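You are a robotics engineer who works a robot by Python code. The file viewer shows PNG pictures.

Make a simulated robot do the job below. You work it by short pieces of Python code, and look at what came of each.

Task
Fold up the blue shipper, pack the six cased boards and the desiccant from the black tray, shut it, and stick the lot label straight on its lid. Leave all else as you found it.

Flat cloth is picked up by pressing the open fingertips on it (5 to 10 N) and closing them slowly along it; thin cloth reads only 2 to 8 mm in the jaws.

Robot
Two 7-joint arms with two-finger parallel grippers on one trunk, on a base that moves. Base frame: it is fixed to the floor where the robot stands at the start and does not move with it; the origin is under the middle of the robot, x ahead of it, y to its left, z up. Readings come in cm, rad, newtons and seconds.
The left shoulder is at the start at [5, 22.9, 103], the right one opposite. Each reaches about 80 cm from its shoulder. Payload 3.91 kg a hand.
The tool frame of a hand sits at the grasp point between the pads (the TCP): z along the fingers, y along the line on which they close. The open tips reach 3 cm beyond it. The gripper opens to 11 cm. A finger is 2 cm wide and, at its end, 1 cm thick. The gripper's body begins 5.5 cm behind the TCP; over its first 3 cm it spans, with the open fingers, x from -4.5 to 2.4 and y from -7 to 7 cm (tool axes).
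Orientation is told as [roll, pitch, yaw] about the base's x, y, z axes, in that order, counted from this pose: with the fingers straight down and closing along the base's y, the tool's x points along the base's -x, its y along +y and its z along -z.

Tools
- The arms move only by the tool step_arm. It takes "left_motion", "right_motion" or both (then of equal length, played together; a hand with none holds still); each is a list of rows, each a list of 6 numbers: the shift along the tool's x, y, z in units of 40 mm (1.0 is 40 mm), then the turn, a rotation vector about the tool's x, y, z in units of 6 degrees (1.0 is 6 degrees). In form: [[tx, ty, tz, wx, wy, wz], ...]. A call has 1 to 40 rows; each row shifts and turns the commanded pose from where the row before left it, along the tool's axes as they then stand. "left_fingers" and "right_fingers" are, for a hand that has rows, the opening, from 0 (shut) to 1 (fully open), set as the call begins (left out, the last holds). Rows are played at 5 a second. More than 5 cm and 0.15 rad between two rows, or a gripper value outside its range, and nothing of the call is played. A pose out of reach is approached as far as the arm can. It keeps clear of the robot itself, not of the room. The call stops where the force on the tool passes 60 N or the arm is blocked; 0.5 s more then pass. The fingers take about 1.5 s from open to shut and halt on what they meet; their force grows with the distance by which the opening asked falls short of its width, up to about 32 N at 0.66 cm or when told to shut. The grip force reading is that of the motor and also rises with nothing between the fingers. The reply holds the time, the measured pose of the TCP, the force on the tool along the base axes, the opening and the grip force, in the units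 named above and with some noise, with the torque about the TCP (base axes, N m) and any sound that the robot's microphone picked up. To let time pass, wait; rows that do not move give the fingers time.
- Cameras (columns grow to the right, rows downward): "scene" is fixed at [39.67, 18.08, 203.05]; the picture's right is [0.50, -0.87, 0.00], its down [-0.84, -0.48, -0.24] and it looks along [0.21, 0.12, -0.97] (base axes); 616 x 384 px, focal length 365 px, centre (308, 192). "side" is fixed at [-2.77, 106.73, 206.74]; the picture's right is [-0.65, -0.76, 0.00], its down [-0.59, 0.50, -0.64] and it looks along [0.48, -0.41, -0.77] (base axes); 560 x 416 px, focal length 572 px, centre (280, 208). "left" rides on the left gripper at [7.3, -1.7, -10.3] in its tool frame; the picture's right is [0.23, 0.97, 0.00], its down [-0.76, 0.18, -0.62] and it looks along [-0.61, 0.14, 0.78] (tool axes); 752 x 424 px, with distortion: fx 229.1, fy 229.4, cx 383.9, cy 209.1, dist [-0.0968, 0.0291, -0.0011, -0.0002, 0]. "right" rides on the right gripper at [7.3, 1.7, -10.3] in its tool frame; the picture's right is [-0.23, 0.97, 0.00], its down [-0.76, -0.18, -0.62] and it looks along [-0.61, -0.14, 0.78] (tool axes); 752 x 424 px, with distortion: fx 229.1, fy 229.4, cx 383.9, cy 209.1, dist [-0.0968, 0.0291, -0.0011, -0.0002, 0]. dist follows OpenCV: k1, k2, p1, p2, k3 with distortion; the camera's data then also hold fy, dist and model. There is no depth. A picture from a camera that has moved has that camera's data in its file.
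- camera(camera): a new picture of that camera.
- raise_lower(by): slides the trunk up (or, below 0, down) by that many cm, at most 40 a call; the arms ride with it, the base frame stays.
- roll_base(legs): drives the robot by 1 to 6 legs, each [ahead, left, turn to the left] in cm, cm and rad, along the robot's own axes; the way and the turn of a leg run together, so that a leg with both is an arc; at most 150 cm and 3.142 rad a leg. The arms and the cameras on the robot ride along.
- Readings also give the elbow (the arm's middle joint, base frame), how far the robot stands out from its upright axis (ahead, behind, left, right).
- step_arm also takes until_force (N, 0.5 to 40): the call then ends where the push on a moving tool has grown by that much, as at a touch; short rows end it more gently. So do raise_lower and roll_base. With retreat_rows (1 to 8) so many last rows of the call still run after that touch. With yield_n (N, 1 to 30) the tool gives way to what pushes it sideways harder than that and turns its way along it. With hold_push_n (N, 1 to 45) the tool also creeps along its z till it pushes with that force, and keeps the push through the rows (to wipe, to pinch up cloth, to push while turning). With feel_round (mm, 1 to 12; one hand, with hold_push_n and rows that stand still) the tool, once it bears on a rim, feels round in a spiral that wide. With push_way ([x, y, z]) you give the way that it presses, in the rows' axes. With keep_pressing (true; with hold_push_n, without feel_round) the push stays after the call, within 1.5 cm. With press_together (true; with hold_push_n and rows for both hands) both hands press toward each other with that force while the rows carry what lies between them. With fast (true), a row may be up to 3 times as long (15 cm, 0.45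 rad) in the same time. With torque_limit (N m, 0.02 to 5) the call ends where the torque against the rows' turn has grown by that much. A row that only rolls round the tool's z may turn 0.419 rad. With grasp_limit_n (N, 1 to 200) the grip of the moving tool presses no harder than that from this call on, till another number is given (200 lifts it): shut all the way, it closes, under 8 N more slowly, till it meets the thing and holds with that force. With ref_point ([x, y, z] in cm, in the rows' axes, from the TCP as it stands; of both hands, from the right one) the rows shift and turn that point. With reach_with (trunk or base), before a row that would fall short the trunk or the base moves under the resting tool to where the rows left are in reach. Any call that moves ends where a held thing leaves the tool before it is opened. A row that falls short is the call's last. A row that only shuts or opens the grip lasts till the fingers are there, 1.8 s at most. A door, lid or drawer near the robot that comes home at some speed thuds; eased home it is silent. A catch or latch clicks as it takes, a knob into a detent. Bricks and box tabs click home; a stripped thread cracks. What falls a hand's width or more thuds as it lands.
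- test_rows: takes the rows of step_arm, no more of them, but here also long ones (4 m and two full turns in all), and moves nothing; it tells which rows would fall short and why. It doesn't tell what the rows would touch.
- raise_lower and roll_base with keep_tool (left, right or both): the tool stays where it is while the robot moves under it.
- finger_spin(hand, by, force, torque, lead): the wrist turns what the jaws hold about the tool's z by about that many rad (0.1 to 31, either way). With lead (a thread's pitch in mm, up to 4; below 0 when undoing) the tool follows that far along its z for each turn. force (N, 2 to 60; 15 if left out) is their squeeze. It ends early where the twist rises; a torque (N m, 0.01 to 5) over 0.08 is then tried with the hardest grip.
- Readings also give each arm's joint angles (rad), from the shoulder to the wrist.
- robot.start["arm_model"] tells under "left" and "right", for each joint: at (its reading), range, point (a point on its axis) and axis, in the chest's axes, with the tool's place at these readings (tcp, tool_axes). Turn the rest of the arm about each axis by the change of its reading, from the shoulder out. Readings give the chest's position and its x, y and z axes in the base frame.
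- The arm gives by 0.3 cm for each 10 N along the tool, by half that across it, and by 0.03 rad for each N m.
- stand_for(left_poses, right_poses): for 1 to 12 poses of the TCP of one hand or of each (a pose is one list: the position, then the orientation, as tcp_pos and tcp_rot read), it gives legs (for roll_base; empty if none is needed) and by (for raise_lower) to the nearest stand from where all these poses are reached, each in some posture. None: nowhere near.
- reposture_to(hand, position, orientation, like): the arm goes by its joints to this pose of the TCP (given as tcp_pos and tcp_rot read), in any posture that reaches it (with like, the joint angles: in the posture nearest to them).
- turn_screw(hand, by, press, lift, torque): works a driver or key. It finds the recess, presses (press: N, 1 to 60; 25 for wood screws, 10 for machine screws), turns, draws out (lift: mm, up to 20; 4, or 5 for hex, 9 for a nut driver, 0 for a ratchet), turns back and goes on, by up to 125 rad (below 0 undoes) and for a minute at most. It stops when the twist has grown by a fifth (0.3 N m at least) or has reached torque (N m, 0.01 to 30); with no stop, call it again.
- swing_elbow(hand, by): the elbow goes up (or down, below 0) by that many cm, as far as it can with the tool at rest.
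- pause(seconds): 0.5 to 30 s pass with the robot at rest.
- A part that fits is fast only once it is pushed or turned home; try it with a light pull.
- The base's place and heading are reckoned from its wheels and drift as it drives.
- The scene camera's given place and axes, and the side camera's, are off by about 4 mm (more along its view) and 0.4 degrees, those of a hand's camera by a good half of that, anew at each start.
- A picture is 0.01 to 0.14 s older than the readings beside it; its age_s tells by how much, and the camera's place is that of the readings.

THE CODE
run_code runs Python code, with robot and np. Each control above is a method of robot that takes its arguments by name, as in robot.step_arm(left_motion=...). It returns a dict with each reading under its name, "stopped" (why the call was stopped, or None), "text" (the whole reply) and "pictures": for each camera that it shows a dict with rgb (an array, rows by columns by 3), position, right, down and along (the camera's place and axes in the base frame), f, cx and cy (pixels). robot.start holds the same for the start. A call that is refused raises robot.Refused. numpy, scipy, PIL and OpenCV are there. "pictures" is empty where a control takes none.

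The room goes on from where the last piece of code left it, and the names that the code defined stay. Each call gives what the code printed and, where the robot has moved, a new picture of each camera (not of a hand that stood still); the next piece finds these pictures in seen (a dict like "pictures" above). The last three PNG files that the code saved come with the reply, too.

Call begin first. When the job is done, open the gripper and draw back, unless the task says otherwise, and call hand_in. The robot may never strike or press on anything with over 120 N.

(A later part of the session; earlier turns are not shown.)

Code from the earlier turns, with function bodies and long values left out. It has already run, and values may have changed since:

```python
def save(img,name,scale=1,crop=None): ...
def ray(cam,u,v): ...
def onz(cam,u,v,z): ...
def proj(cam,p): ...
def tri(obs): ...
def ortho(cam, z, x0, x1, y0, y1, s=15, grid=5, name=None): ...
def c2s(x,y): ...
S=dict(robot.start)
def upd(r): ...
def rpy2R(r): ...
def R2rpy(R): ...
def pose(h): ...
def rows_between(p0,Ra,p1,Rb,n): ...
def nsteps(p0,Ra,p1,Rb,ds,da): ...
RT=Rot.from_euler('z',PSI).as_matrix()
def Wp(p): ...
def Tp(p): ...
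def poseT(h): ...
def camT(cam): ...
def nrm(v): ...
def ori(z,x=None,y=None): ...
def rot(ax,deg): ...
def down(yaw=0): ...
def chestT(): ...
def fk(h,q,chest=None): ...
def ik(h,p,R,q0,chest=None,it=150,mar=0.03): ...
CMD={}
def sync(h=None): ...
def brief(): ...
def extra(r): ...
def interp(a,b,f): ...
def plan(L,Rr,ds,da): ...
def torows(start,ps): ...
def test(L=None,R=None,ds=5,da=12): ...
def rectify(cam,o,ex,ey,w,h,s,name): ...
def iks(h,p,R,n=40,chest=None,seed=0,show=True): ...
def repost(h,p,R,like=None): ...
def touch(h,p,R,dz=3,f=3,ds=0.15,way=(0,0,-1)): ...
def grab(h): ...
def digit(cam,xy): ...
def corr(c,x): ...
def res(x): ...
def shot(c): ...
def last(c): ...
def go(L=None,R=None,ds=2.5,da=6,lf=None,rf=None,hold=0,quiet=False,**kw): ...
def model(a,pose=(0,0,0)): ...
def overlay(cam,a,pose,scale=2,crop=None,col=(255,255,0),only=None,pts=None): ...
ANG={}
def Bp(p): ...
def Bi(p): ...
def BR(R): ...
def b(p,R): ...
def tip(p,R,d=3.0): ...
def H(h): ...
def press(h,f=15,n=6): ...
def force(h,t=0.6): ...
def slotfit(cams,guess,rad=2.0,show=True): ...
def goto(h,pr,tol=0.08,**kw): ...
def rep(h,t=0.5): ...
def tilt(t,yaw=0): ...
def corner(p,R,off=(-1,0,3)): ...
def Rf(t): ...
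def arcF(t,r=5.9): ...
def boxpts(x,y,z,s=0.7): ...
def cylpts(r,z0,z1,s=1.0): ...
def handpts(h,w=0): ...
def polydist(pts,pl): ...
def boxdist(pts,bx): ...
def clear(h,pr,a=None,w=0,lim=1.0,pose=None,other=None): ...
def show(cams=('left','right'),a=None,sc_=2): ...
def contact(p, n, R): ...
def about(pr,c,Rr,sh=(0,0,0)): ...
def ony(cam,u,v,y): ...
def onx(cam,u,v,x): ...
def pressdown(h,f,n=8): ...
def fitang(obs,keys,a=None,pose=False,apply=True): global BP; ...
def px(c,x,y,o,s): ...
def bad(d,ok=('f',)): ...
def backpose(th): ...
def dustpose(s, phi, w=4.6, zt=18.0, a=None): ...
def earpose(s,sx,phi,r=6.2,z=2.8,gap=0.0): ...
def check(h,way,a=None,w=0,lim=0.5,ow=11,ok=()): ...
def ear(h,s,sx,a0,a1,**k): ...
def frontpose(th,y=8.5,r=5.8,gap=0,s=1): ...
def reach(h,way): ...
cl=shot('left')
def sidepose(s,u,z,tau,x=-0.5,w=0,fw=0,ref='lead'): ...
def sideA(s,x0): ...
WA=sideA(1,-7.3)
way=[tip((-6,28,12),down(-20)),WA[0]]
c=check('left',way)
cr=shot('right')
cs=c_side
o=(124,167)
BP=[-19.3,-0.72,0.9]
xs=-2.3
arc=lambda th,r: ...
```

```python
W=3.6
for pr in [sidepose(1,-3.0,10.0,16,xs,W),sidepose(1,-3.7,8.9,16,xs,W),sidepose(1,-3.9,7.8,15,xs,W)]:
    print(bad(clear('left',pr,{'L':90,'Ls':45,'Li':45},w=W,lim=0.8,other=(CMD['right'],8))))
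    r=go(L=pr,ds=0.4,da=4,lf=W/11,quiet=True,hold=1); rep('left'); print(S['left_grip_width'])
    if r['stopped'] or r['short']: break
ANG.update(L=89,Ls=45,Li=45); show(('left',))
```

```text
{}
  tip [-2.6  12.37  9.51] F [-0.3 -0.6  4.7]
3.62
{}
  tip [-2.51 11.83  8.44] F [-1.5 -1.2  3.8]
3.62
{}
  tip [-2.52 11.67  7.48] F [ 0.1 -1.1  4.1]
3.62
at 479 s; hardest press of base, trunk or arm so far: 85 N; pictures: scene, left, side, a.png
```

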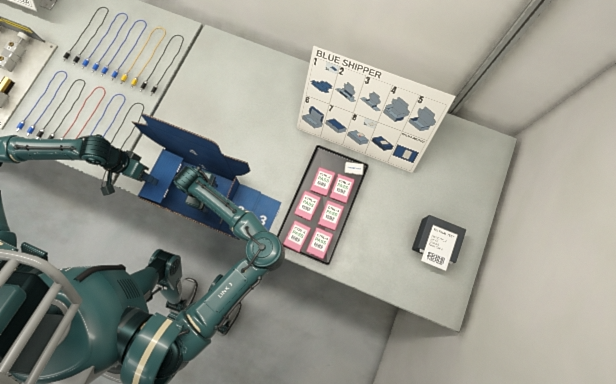

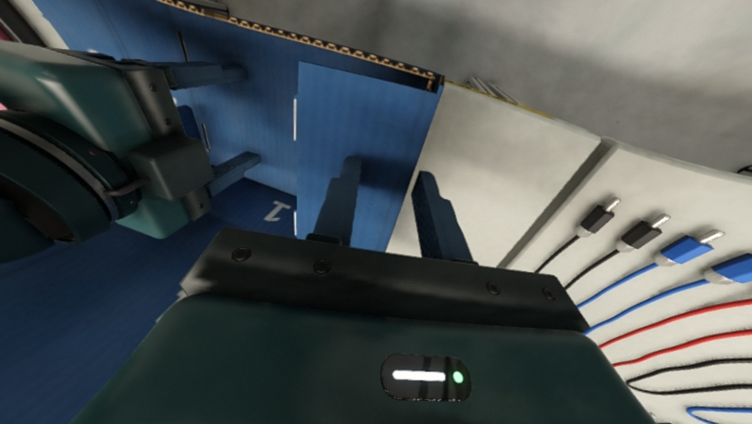

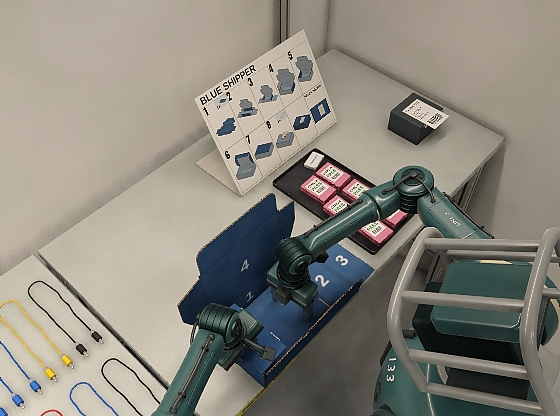

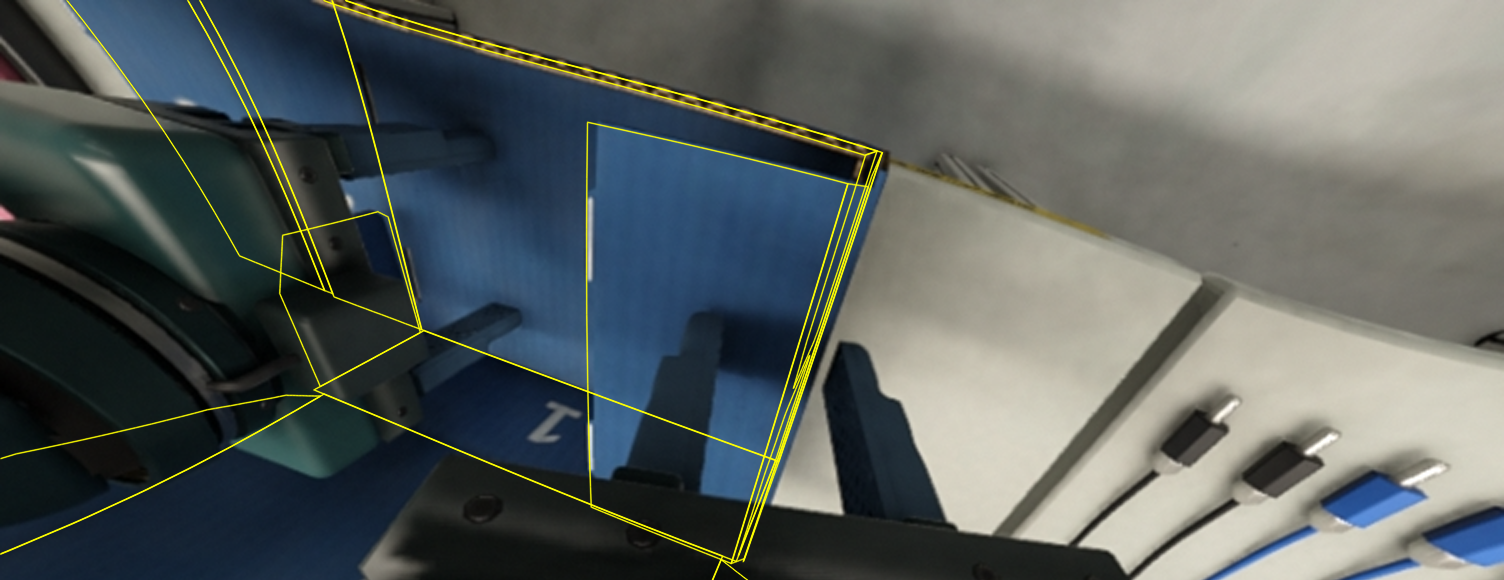

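```python
for z,tau,u in ((5.8,10,0.45),(4.8,5,0.35),(3.8,2,0.3),(2.8,0,0.25)):
    pr=sidepose(1,u,z,tau,xs,W,ref='pad')
    print(bad(clear('left',pr,{'L':90,'Ls':70,'Li':70},w=W,lim=0.8,other=(CMD['right'],8))))
    r=go(L=pr,ds=0.4,da=3,quiet=True,until_force=15); rep('left')
    if r['stopped'] or r['short']: break
ANG.update(L=90,Ls=75,Li=75); show(('left','right'))
```

```text
{}
  tip [-2.42 11.58  6.33] F [-1.3 -0.7  3.3]
{}
  tip [-2.49 11.31  5.16] F [-0.2 -0.4  3.8]
{}
  tip [-2.41 11.19  4.25] F [-0.9 -2.4  2.5]
{}
  tip [-2.25 11.34  3.06] F [-0.3 -1.3  2.9]
at 485 s; hardest press of base, trunk or arm so far: 85 N; pictures: scene, left, side, a.png, b.png
```

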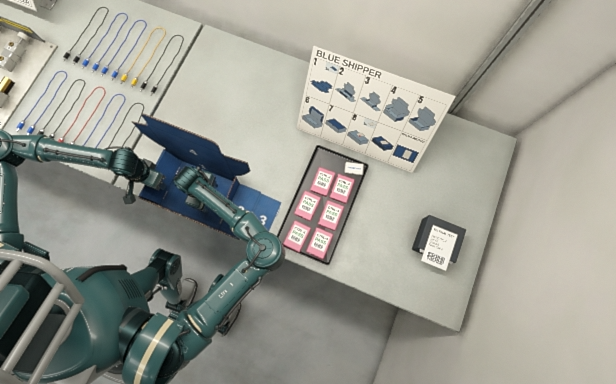

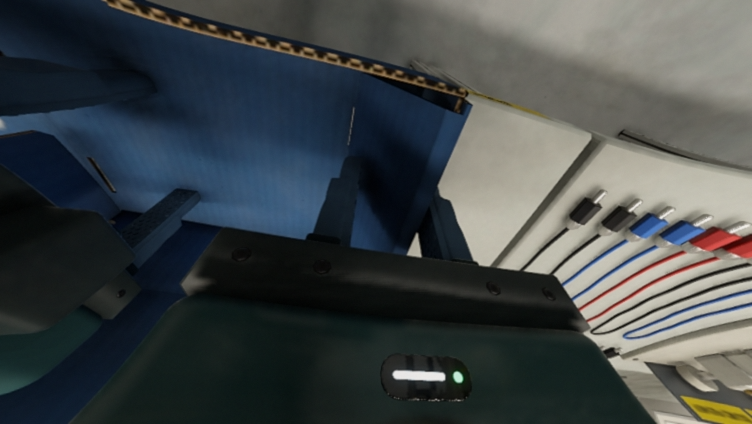

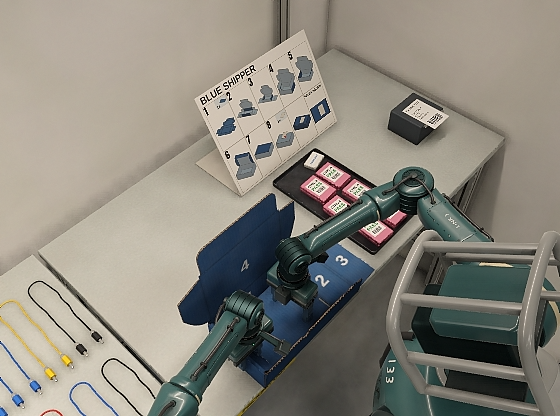

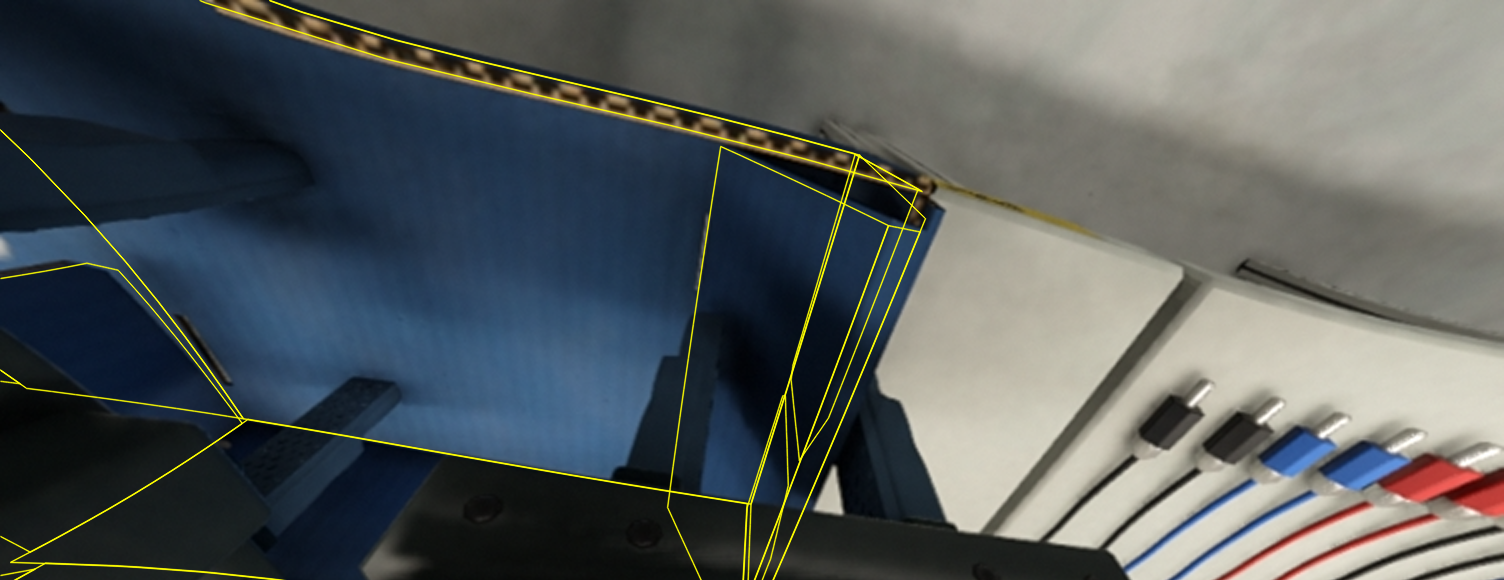

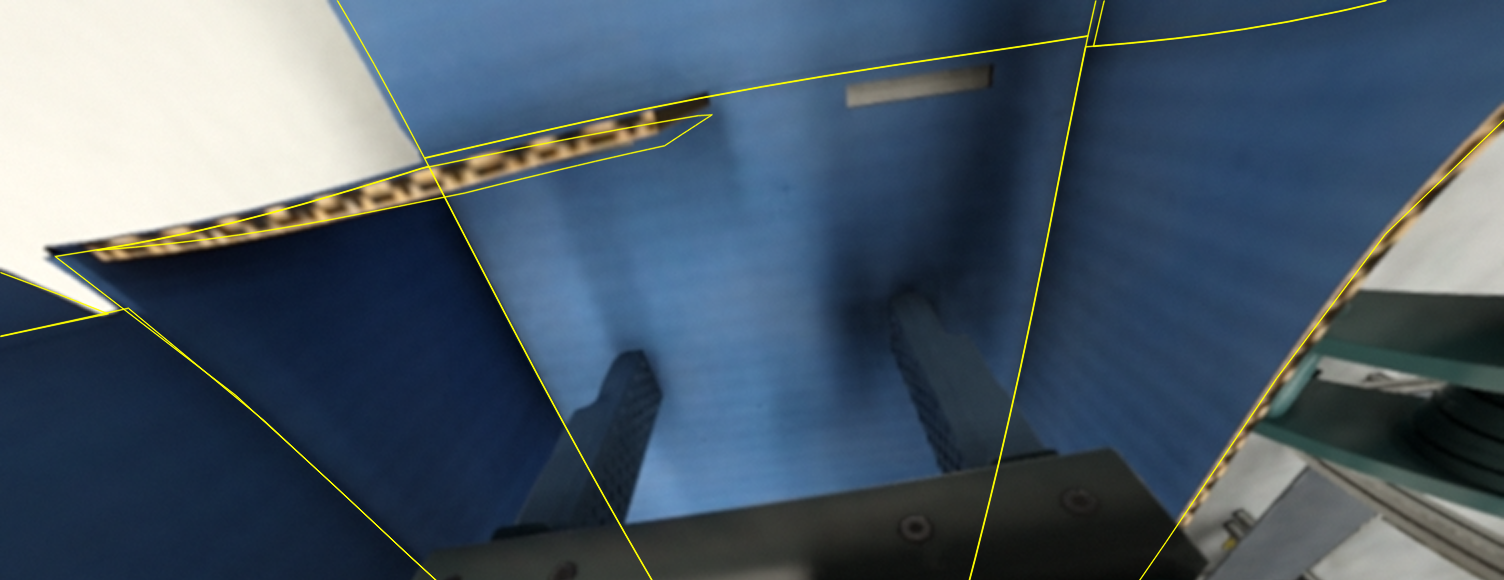

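```python
for w,z in ((2.9,2.4),(2.2,2.0),(1.6,1.7)):
    r=go(L=sidepose(1,0.22,z,0,xs,w,ref='pad'),ds=0.2,lf=w/11,quiet=True,hold=1); rep('left'); print(S['left_grip_width'],S['left_grip_force'])
r=go(L=sidepose(1,0.2,1.7,0,xs,1.0,ref='pad'),ds=0.1,lf=0,quiet=True,hold=5,grasp_limit_n=20); rep('left'); print(S['left_grip_width'],S['left_grip_force'])
```

```text
!! stopped in row 4 (left hand): the held thing left the tool; the commanded pose is now the measured one
  tip [-2.44 11.53  2.89] F [-0.5  1.2 -0.4]
2.79 3.4
  tip [-2.32 11.72  2.82] F [-2.9 -0.9 19.4]
2.38 10.8
  tip [-2.29 12.    2.81] F [-4.3 -1.7 23.5]
2.01 18.9
  tip [-2.29 12.01  2.81] F [-4.6 -6.6 24.9]
1.98 18.7
at 493 s; hardest press of base, trunk or arm so far: 85 N; pictures: scene, left, side
```

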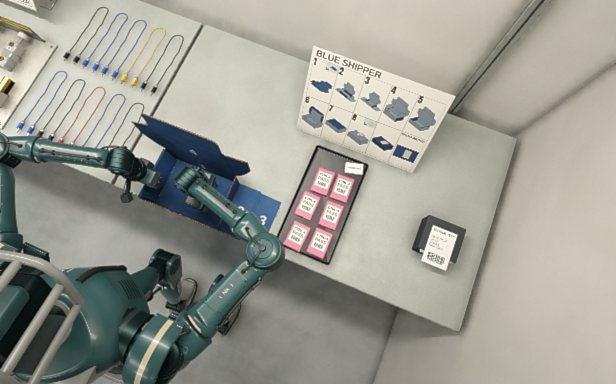

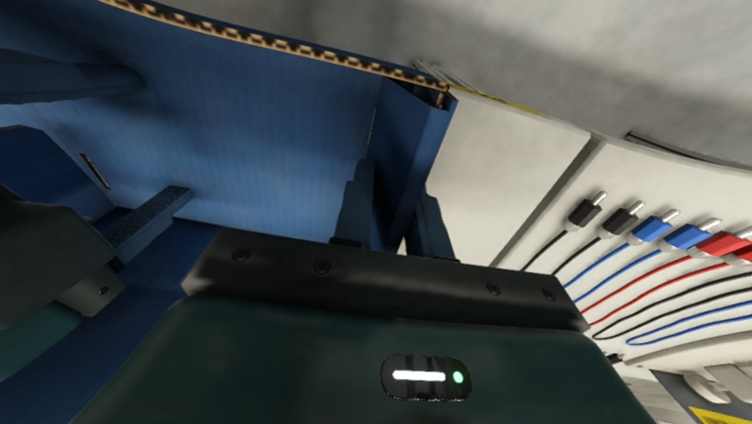

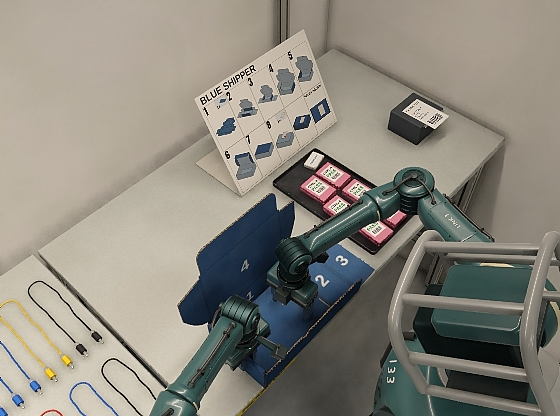

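```python
for z in (2.2,2.6,2.9):
    r=go(L=sidepose(1,0.2,z,0,xs,1.3,ref='pad'),ds=0.15,quiet=True,hold=2); rep('left'); print(S['left_grip_width'],S['left_grip_force'])
cl=shot('left'); save(cl['rgb'],'a.png',5,(300,40,500,270))
```

```text
tip [-2.29 12.03  2.81] F [-5.7 -4.6 13.9]
1.98 18.3
  tip [-2.29 12.04  2.81] F [-3.3 -6.5  6.6]
1.97 17.8
  tip [-2.29 12.06  2.82] F [ 0.5 -6.5  0.2]
1.99 17.5
at 498 s; hardest press of base, trunk or arm so far: 85 N; pictures: scene, side, a.png
```

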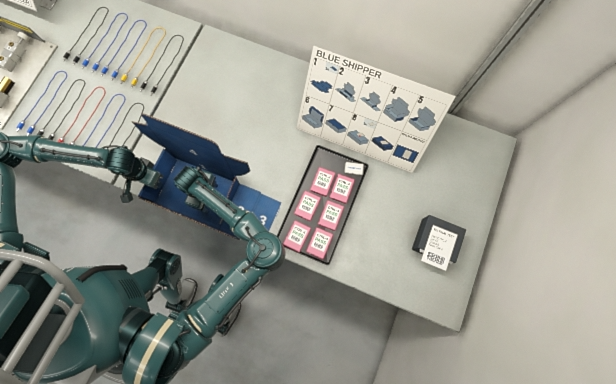

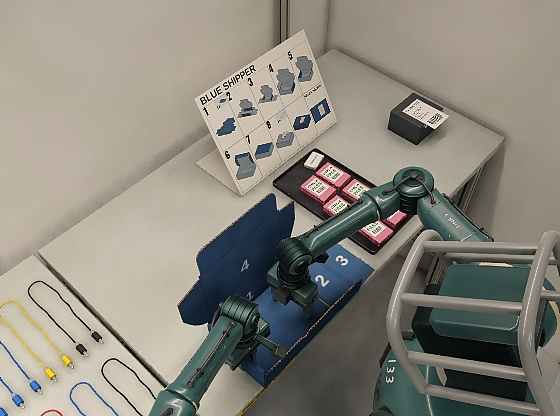

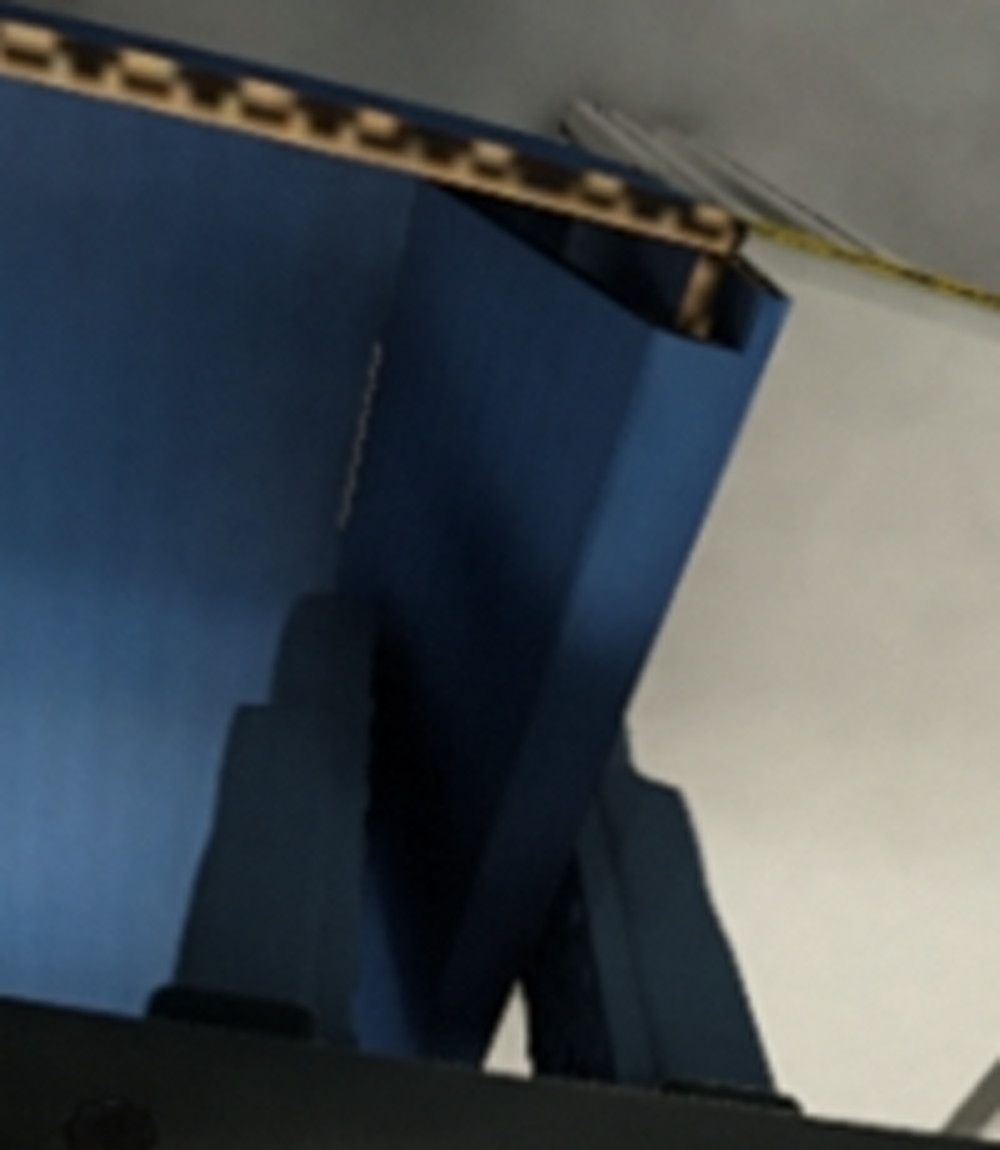

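```python
def onB(cam,u,v,axis,val):
    o,d=ray(cam,u,v); o=Bi(o); d=rot('z',-BP[2])@d; return np.round(o+d*(val-o[axis])/d[axis],2)
cp=lambda x,y:(300+(x+.5)/5-.5,40+(y+.5)/5-.5)
print('tab',onB(cl,*cp(378,345),2,0.4),onB(cl,*cp(343,528),2,0.4),onB(cl,*cp(378,345),0,-6.0),onB(cl,*cp(343,528),0,-3.1))
for n,p,x in (('wall top outer',(790,300),-8.45),('wall top inner',(745,262),-8.45),('strip a',(740,350),-8.2),('strip b',(655,330),-8.2),('p3 edge',(430,185),-8.0),('p3 bottom',(413,187),-7.5),('front wall end',(740,235),-8.85),('ear top',(700,330),-7.9)):
    print(n,onB(cl,*cp(*p),0,x),onB(cl,*cp(*p),2,7.7))
im=cl['rgb'].astype(float); im=np.clip((im/255)**0.55*255*1.2,0,255).astype(np.uint8)
save(im,'a.png',10,(370,60,480,170))
```

```text
tab [-5.69 10.37  0.4 ] [-3.08 10.41  0.4 ] [-6.   10.37  1.59] [-3.1  10.41  0.44]
wall top outer [-8.45 13.3   6.86] [-8.57 13.02  7.7 ]
wall top inner [-8.45 13.23  5.55] [-8.72 12.63  7.7 ]
strip a [-8.2  12.77  7.85] [-8.17 12.81  7.7 ]
strip b [-8.2  12.13  7.95] [-8.15 12.19  7.7 ]
p3 edge [-8.   10.56  2.66] [-8.67 10.46  7.7 ]
p3 bottom [-7.5  10.41 -0.56] [-8.63 10.36  7.7 ]
front wall end [-8.85 12.59  7.5 ] [-8.87 12.54  7.7 ]
ear top [-7.9  12.96  5.93] [-8.23 12.49  7.7 ]
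at 498 s; hardest press of base, trunk or arm so far: 85 N; pictures: a.png
```

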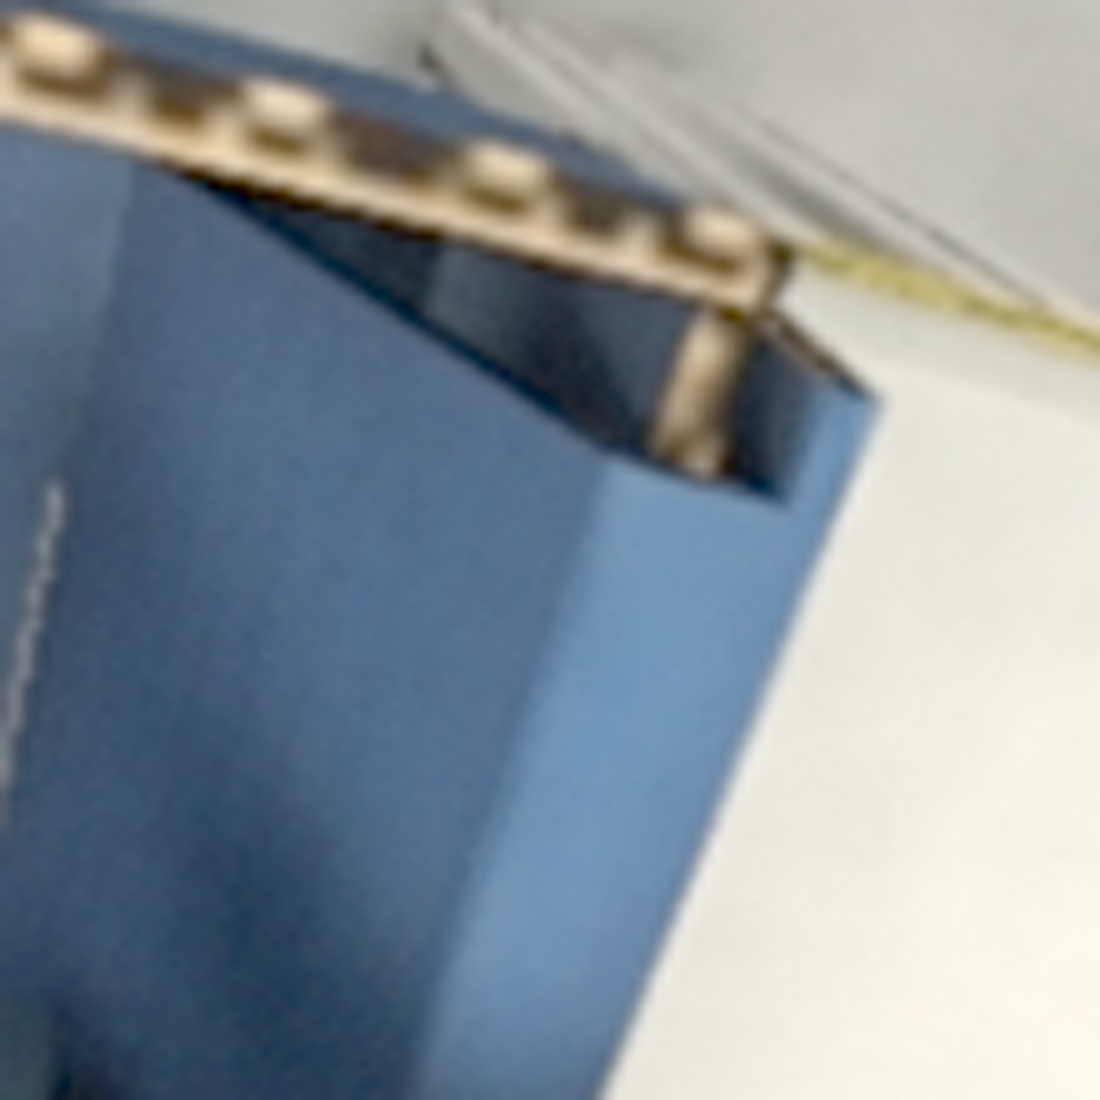

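```python
r=go(L=sidepose(1,0.45,2.85,0,xs,3.4,ref='pad'),ds=0.15,lf=3.4/11,quiet=True,hold=2,grasp_limit_n=200); rep('left'); print(S['left_grip_width'],S['left_grip_force'])
r=go(L=sidepose(1,0.45,2.85,0,-0.5,3.4,ref='pad'),ds=0.3,quiet=True); rep('left')
r=go(L=sidepose(1,0.45,1.2,0,-0.5,3.4,ref='pad'),ds=0.2,quiet=True,until_force=10); rep('left'); print(S['left_grip_width'],S['left_grip_force'])
cl=shot('left'); save(cl['rgb'],'a.png',4,(300,10,520,270))
```

```text
tip [-2.32 11.82  2.64] F [ 0.3 -0.9  1.1]
3.38 0.4
  tip [-0.62 11.67  2.69] F [-0.3 -0.9 -0.2]
  tip [-0.45 11.75  1.05] F [ 0.4 -0.9  1.2]
3.38 0.1
at 506 s; hardest press of base, trunk or arm so far: 85 N; pictures: scene, left, side, a.png
```

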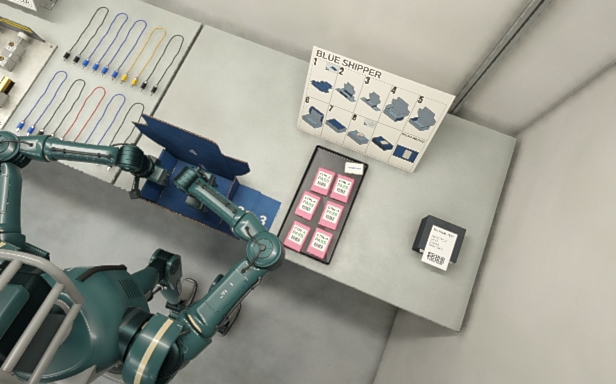

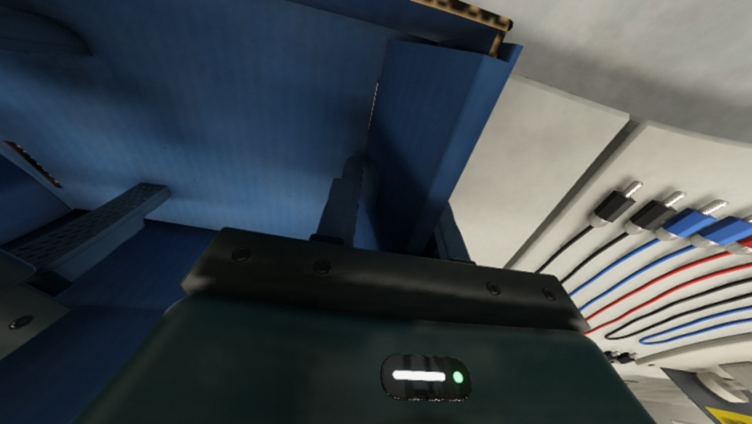

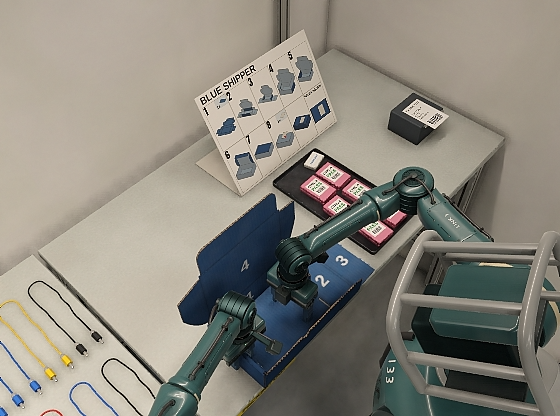

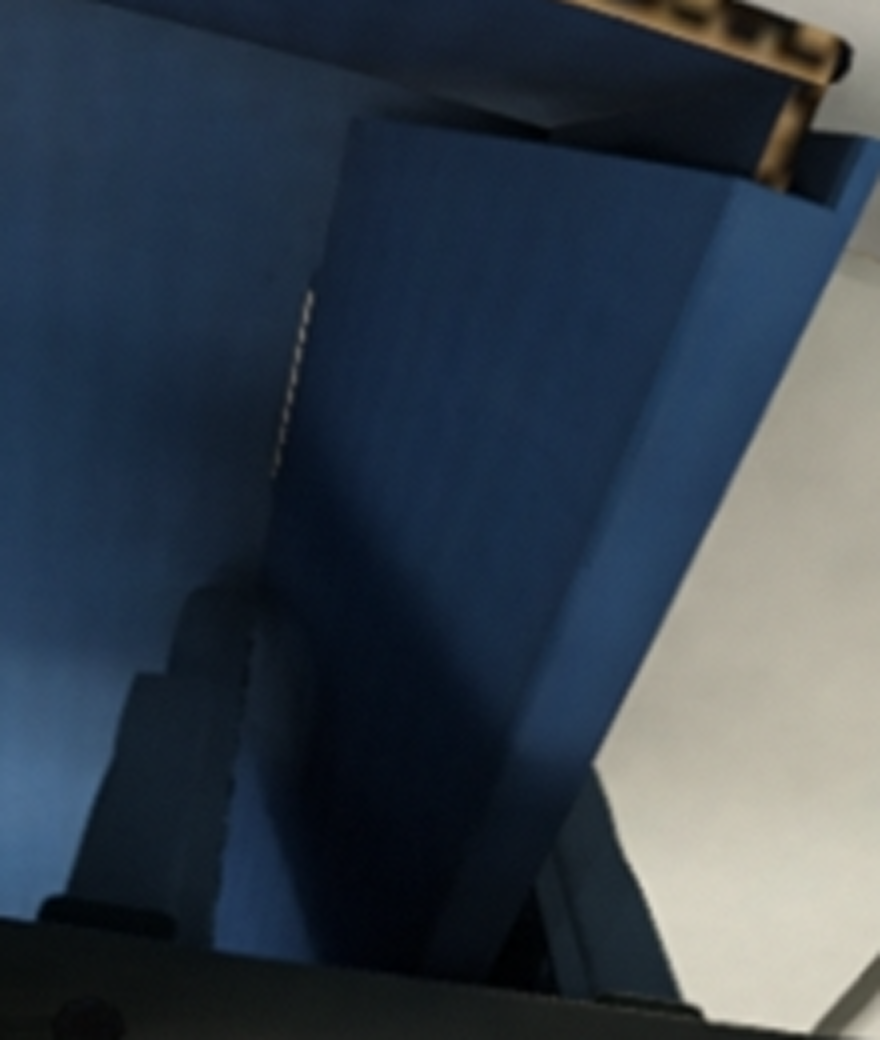

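```python
sync('left')
for w,wc in ((2.7,2.7),(2.1,2.3),(1.5,1.9)):
    r=go(L=sidepose(1,0.25,1.05,0,-0.5,wc,ref='pad'),ds=0.15,lf=w/11,quiet=True,hold=2); rep('left'); print(S['left_grip_width'],S['left_grip_force'])
wc=max(1.1,S['left_grip_width']-0.3)
r=go(L=sidepose(1,0.25,1.05,0,-0.5,wc,ref='pad'),ds=0.1,lf=0,quiet=True,hold=6); rep('left'); print(S['left_grip_width'],S['left_grip_force'])
cl=shot('left'); save(cl['rgb'],'a.png',4,(300,10,520,270))
```

```text
tip [-0.49 11.58  1.03] F [1.  1.1 1.3]
2.77 3.0
  tip [-0.52 11.9   0.92] F [1.1 2.1 1.1]
2.31 11.3
  tip [-0.46 12.06  1.07] F [-0.8  3.2  0.2]
1.92 18.8
  tip [-0.46 12.54  1.12] F [-0.8 10.7  2.6]
0.89 30.1
at 512 s; hardest press of base, trunk or arm so far: 85 N; pictures: scene, left, side, a.png
```

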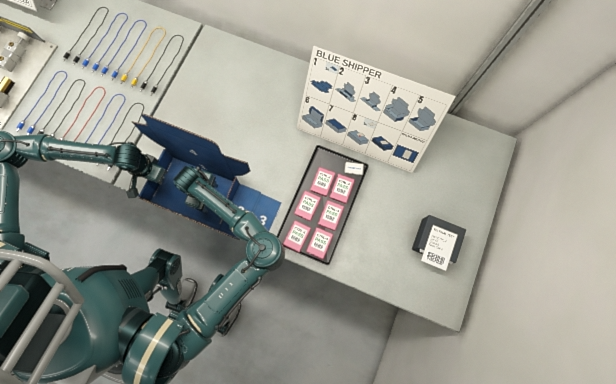

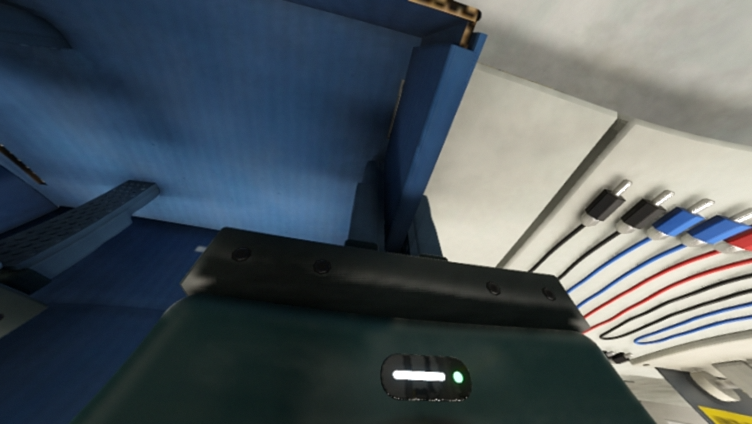

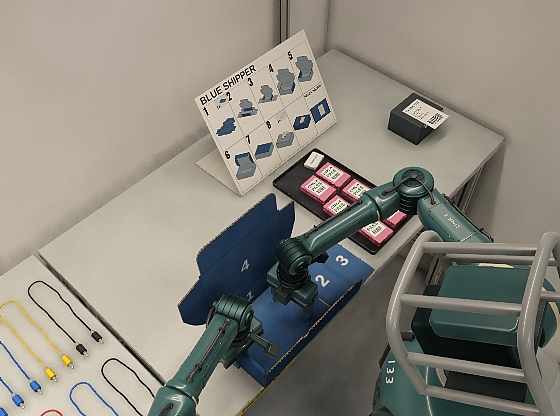

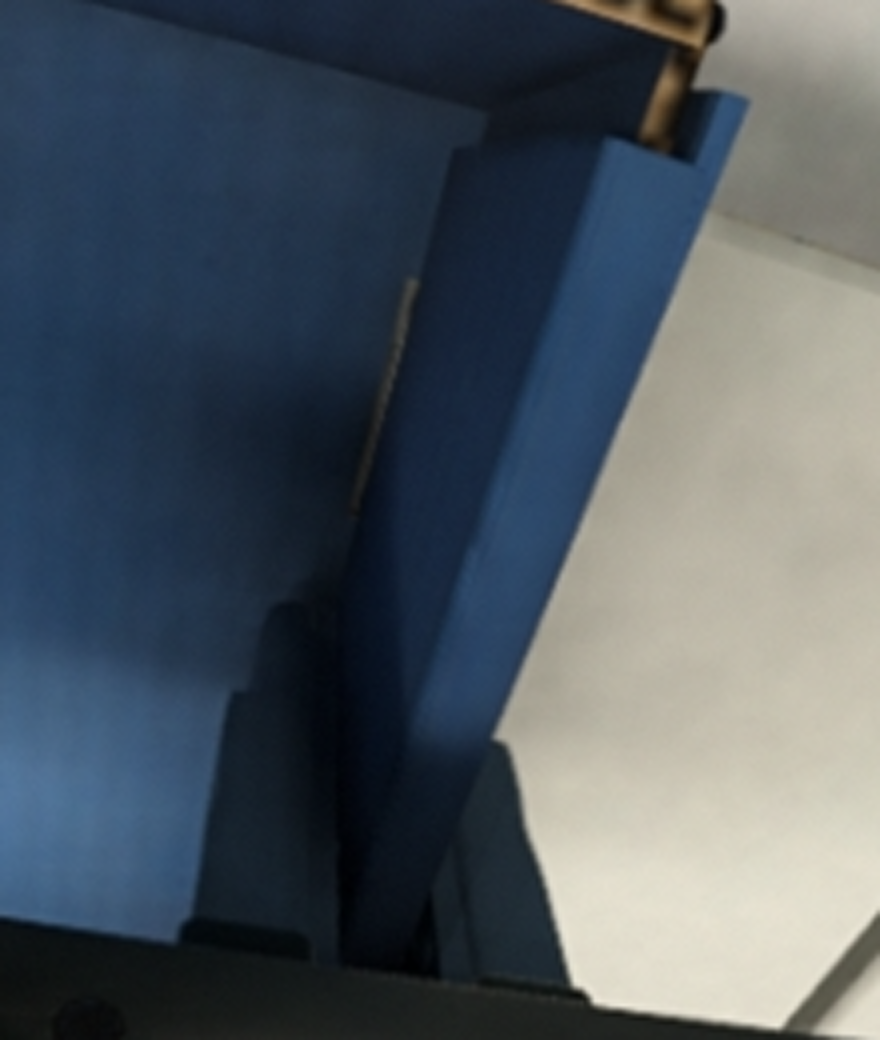

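```python
print([k for k in S if k not in robot.start]); print(r['text'][-400:])
def force(h,t=0.6):
    extra(upd(robot.pause(seconds=t))); return np.array(S[h+'_ft_force'])@RT
sync('left')
r=go(L=CMD['left'],lf=4/11,quiet=True,hold=4); rep('left',2)
p,R=CMD['left']; r=go(L=(p+[0,0,9],R),ds=1,quiet=True)
go(L=tip((1,8,11),ori([0,0.3,-1],x=[0,-1,0]) if False else down(0)),quiet=True)
ANG.update(L=90,Ls=90,Li=90); show(('left','side'))
```

```text
["right joints allow a turn about the tool's z of", 'the right forearm leant on something, up to 91 N', 'hardest press of base, trunk or arm so far', 'stops so far', 'stopped in row 4 (right hand)', 'left hand out of reach, approached as far as the arm can', "left joints allow a turn about the tool's z of", 'stopped in row 12 (right hand)', 'left_mean force', 'right_mean force', 'stopped in row 10 (right hand)', 'stopped in row 11 (right hand)', 'right hand out of reach, approached as far as the arm can', 'left_still pressing with', 'stopped in row 9 (right hand)', 'stopped in row 16 (right hand)', 'stopped in row 5 (left hand)', 'right_still pressing with', 'stopped in row 4 (left hand)']
.76, 31.24, 112.39]
left joints allow a turn about the tool's z of: [4.189, -1.745]
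trunk travel left (down, up): [-36.5, 13.8]
robot x, y, heading: [3.19, 60.65, 0.117]
stands out: [49.4, 29.5, 46.0, 39.4]
chest position: [2.95, 60.78, 114.31]
chest axes: [[0.9931, 0.1173, 0.0015], [-0.1173, 0.9931, -0.0007], [-0.0016, 0.0005, 1.0]]
hardest press of base, trunk or arm so far: 85 N
stops so far: 1
  !! heard: click, click
  tip [-0.33 12.66  1.04] F [0.  0.4 0.6]
side crop origin 124 166 scale 4
at 520 s; hardest press of base, trunk or arm so far: 85 N; pictures: scene, left, side, a.png, b.png
```

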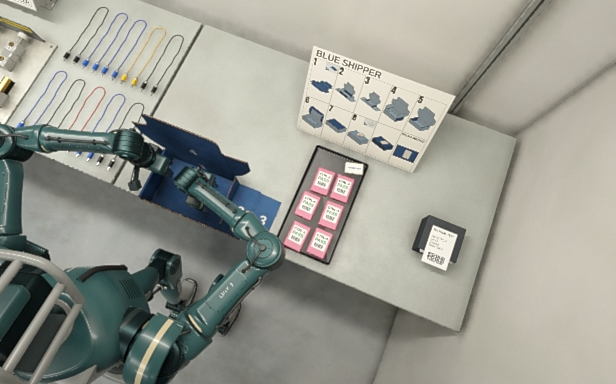

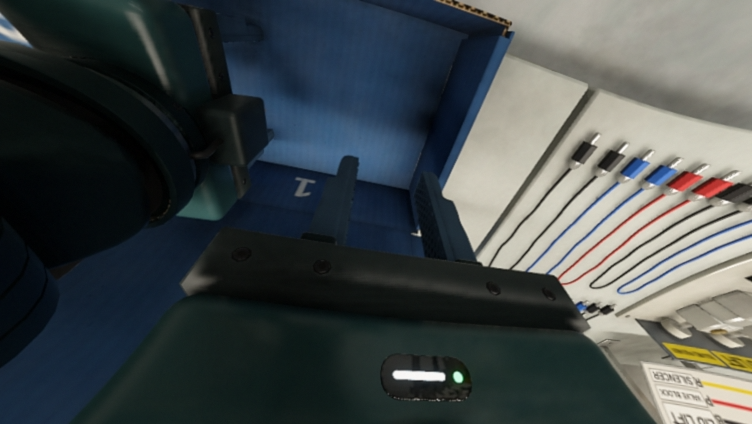

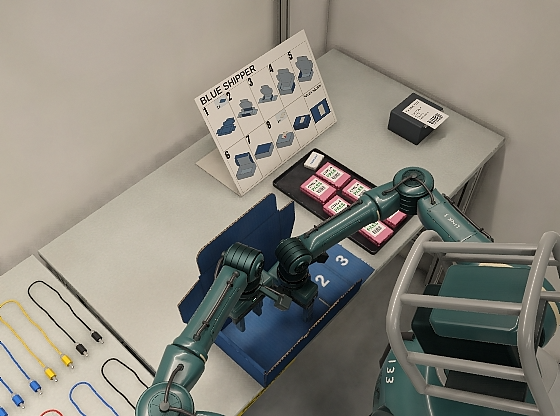

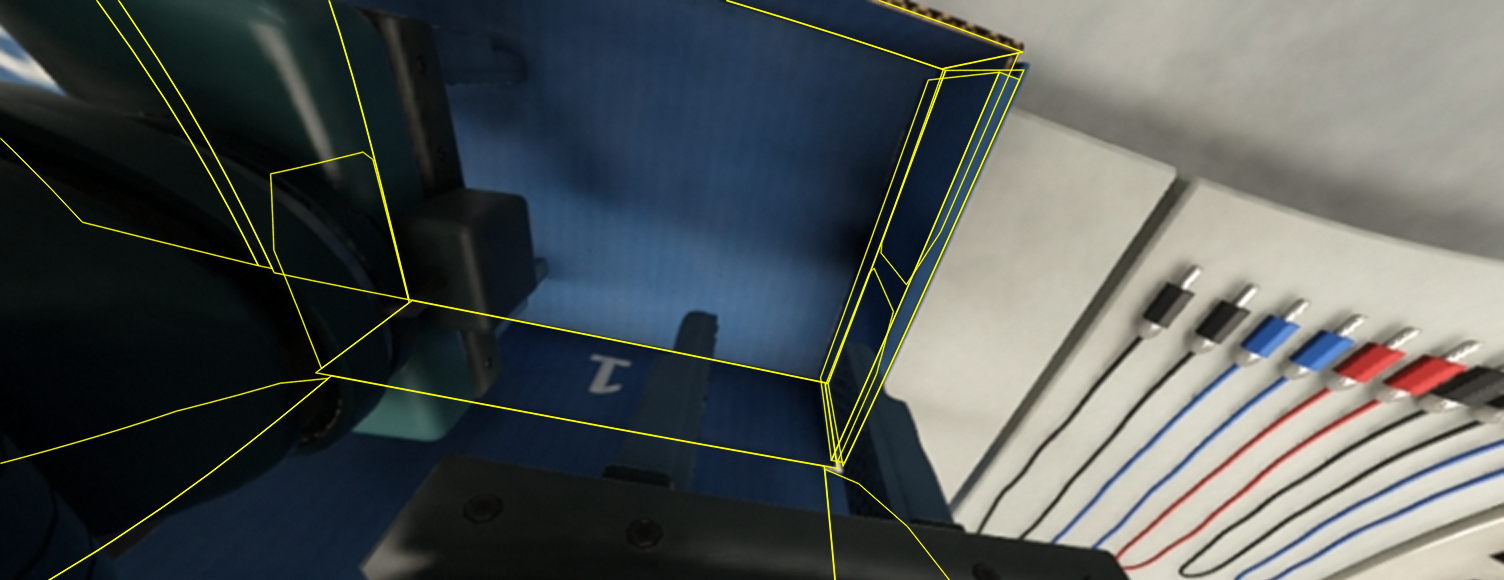

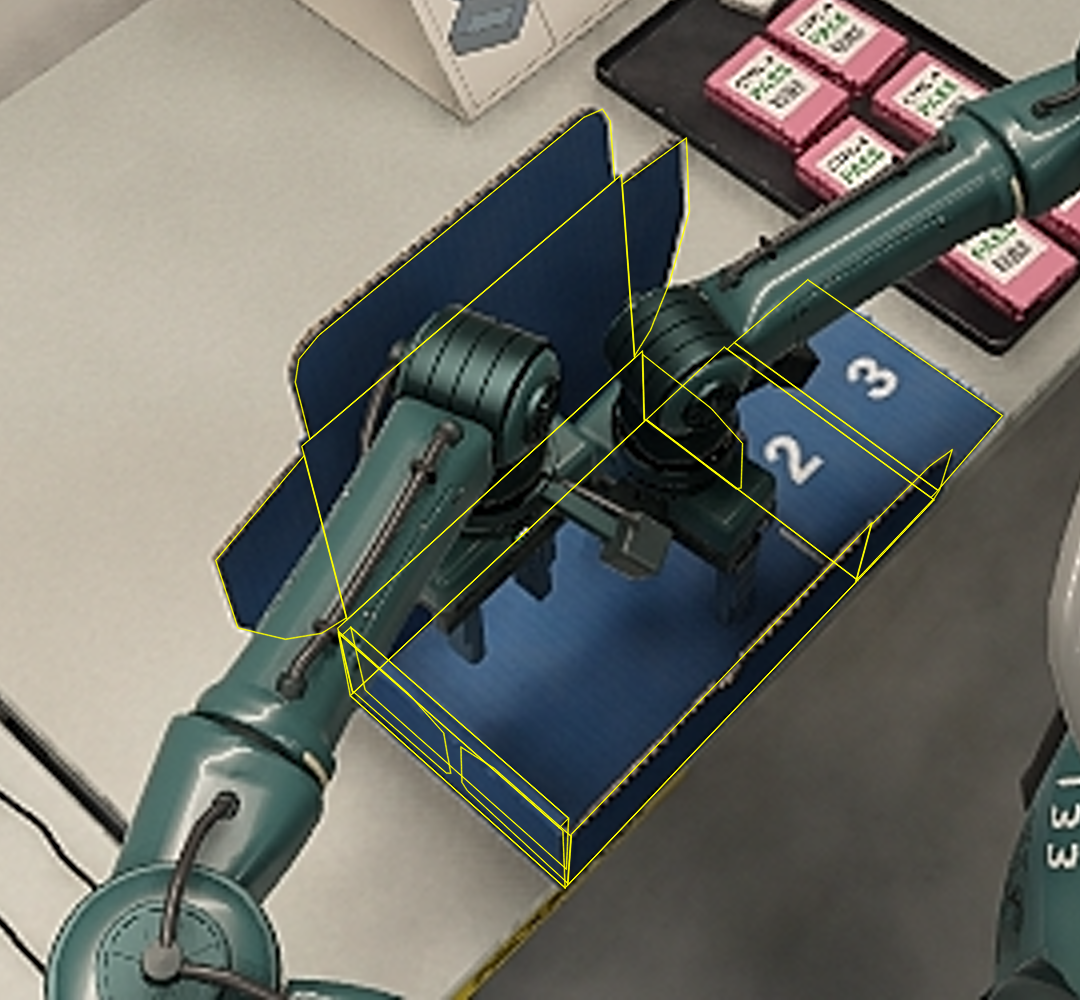

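```python
go(L=tip((0,12,12),down(-60)),quiet=True)
p,R=CMD['right']; go(R=[(p+[0,0,3],R),(p+[0,0,11],R),tip((-2,-22,13),down(45))],ds=2,quiet=True)
way=[tip((0.7,5.5,10),down(-90)),tip((0.7,5.5,0.7),down(-90))]
c=check('left',way,w=8.5,ok=('floor',),ow=8)
if not c:
    go(L=way,lf=8.5/11,ds=1.5,quiet=True); pressdown('left',25)
    f0=earpose(-1,-1,0,gap=1.2)
    way=[tip((-5,-24,11),f0[1]),(f0[0]+[0,-4,6],f0[1]),(f0[0]+[0,-2.5,2],f0[1]),f0]
    c=check('right',way,ow=8.5)
    if not c and reach('right',way+[earpose(-1,-1,p) for p in(10,40,70,100,137)]):
        r=go(R=way,ds=1.5,rf=0,quiet=True)
        if not(r['stopped'] or r['short']) and ear('right',-1,-1,0,137):
            ANG['FR']=92
            go(R=[tip((-2,-19,10),ori([0.1,0.5,-0.8],x=[-1,0,0])),tip((-1,-16,14),down(85))],quiet=True,rf=1)
show(('right',)); brief()
```

```text
check {}
check {}
  tip [ -5.29 -17.96   1.76] F [-0.7 -0.   0.5]
  tip [ -2.61 -13.23   1.54] F [ 0.3 -0.5  0.2]
  tip [-3.5  -9.14  1.53] F [ 0.9  0.1 -0.2]
t=552.8 stop=None
 l p=[-18.81, 4.16, 3.24] z=[0.0, -0.0, -1.0] x=[-0.02, 1.0, -0.0] F=[-2.6, 5.1, 22.6] w=8.48 g=0.0 elb=[-28.0, 32.0, 26.0] q=[1.54, 0.4, -1.69, 1.7, 1.53, -1.44, -0.24]
 r p=[-20.29, -16.83, 16.01] z=[-0.0, -0.01, -1.0] x=[-0.07, -1.0, 0.01] F=[0.3, -0.6, 0.1] w=11.03 g=0.0 elb=[-34.0, -43.0, 34.0] q=[1.86, 0.74, -1.69, 1.89, 1.8, -1.59, -0.36]
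at 553 s; hardest press of base, trunk or arm so far: 85 N; pictures: scene, right, left, side, a.png
```

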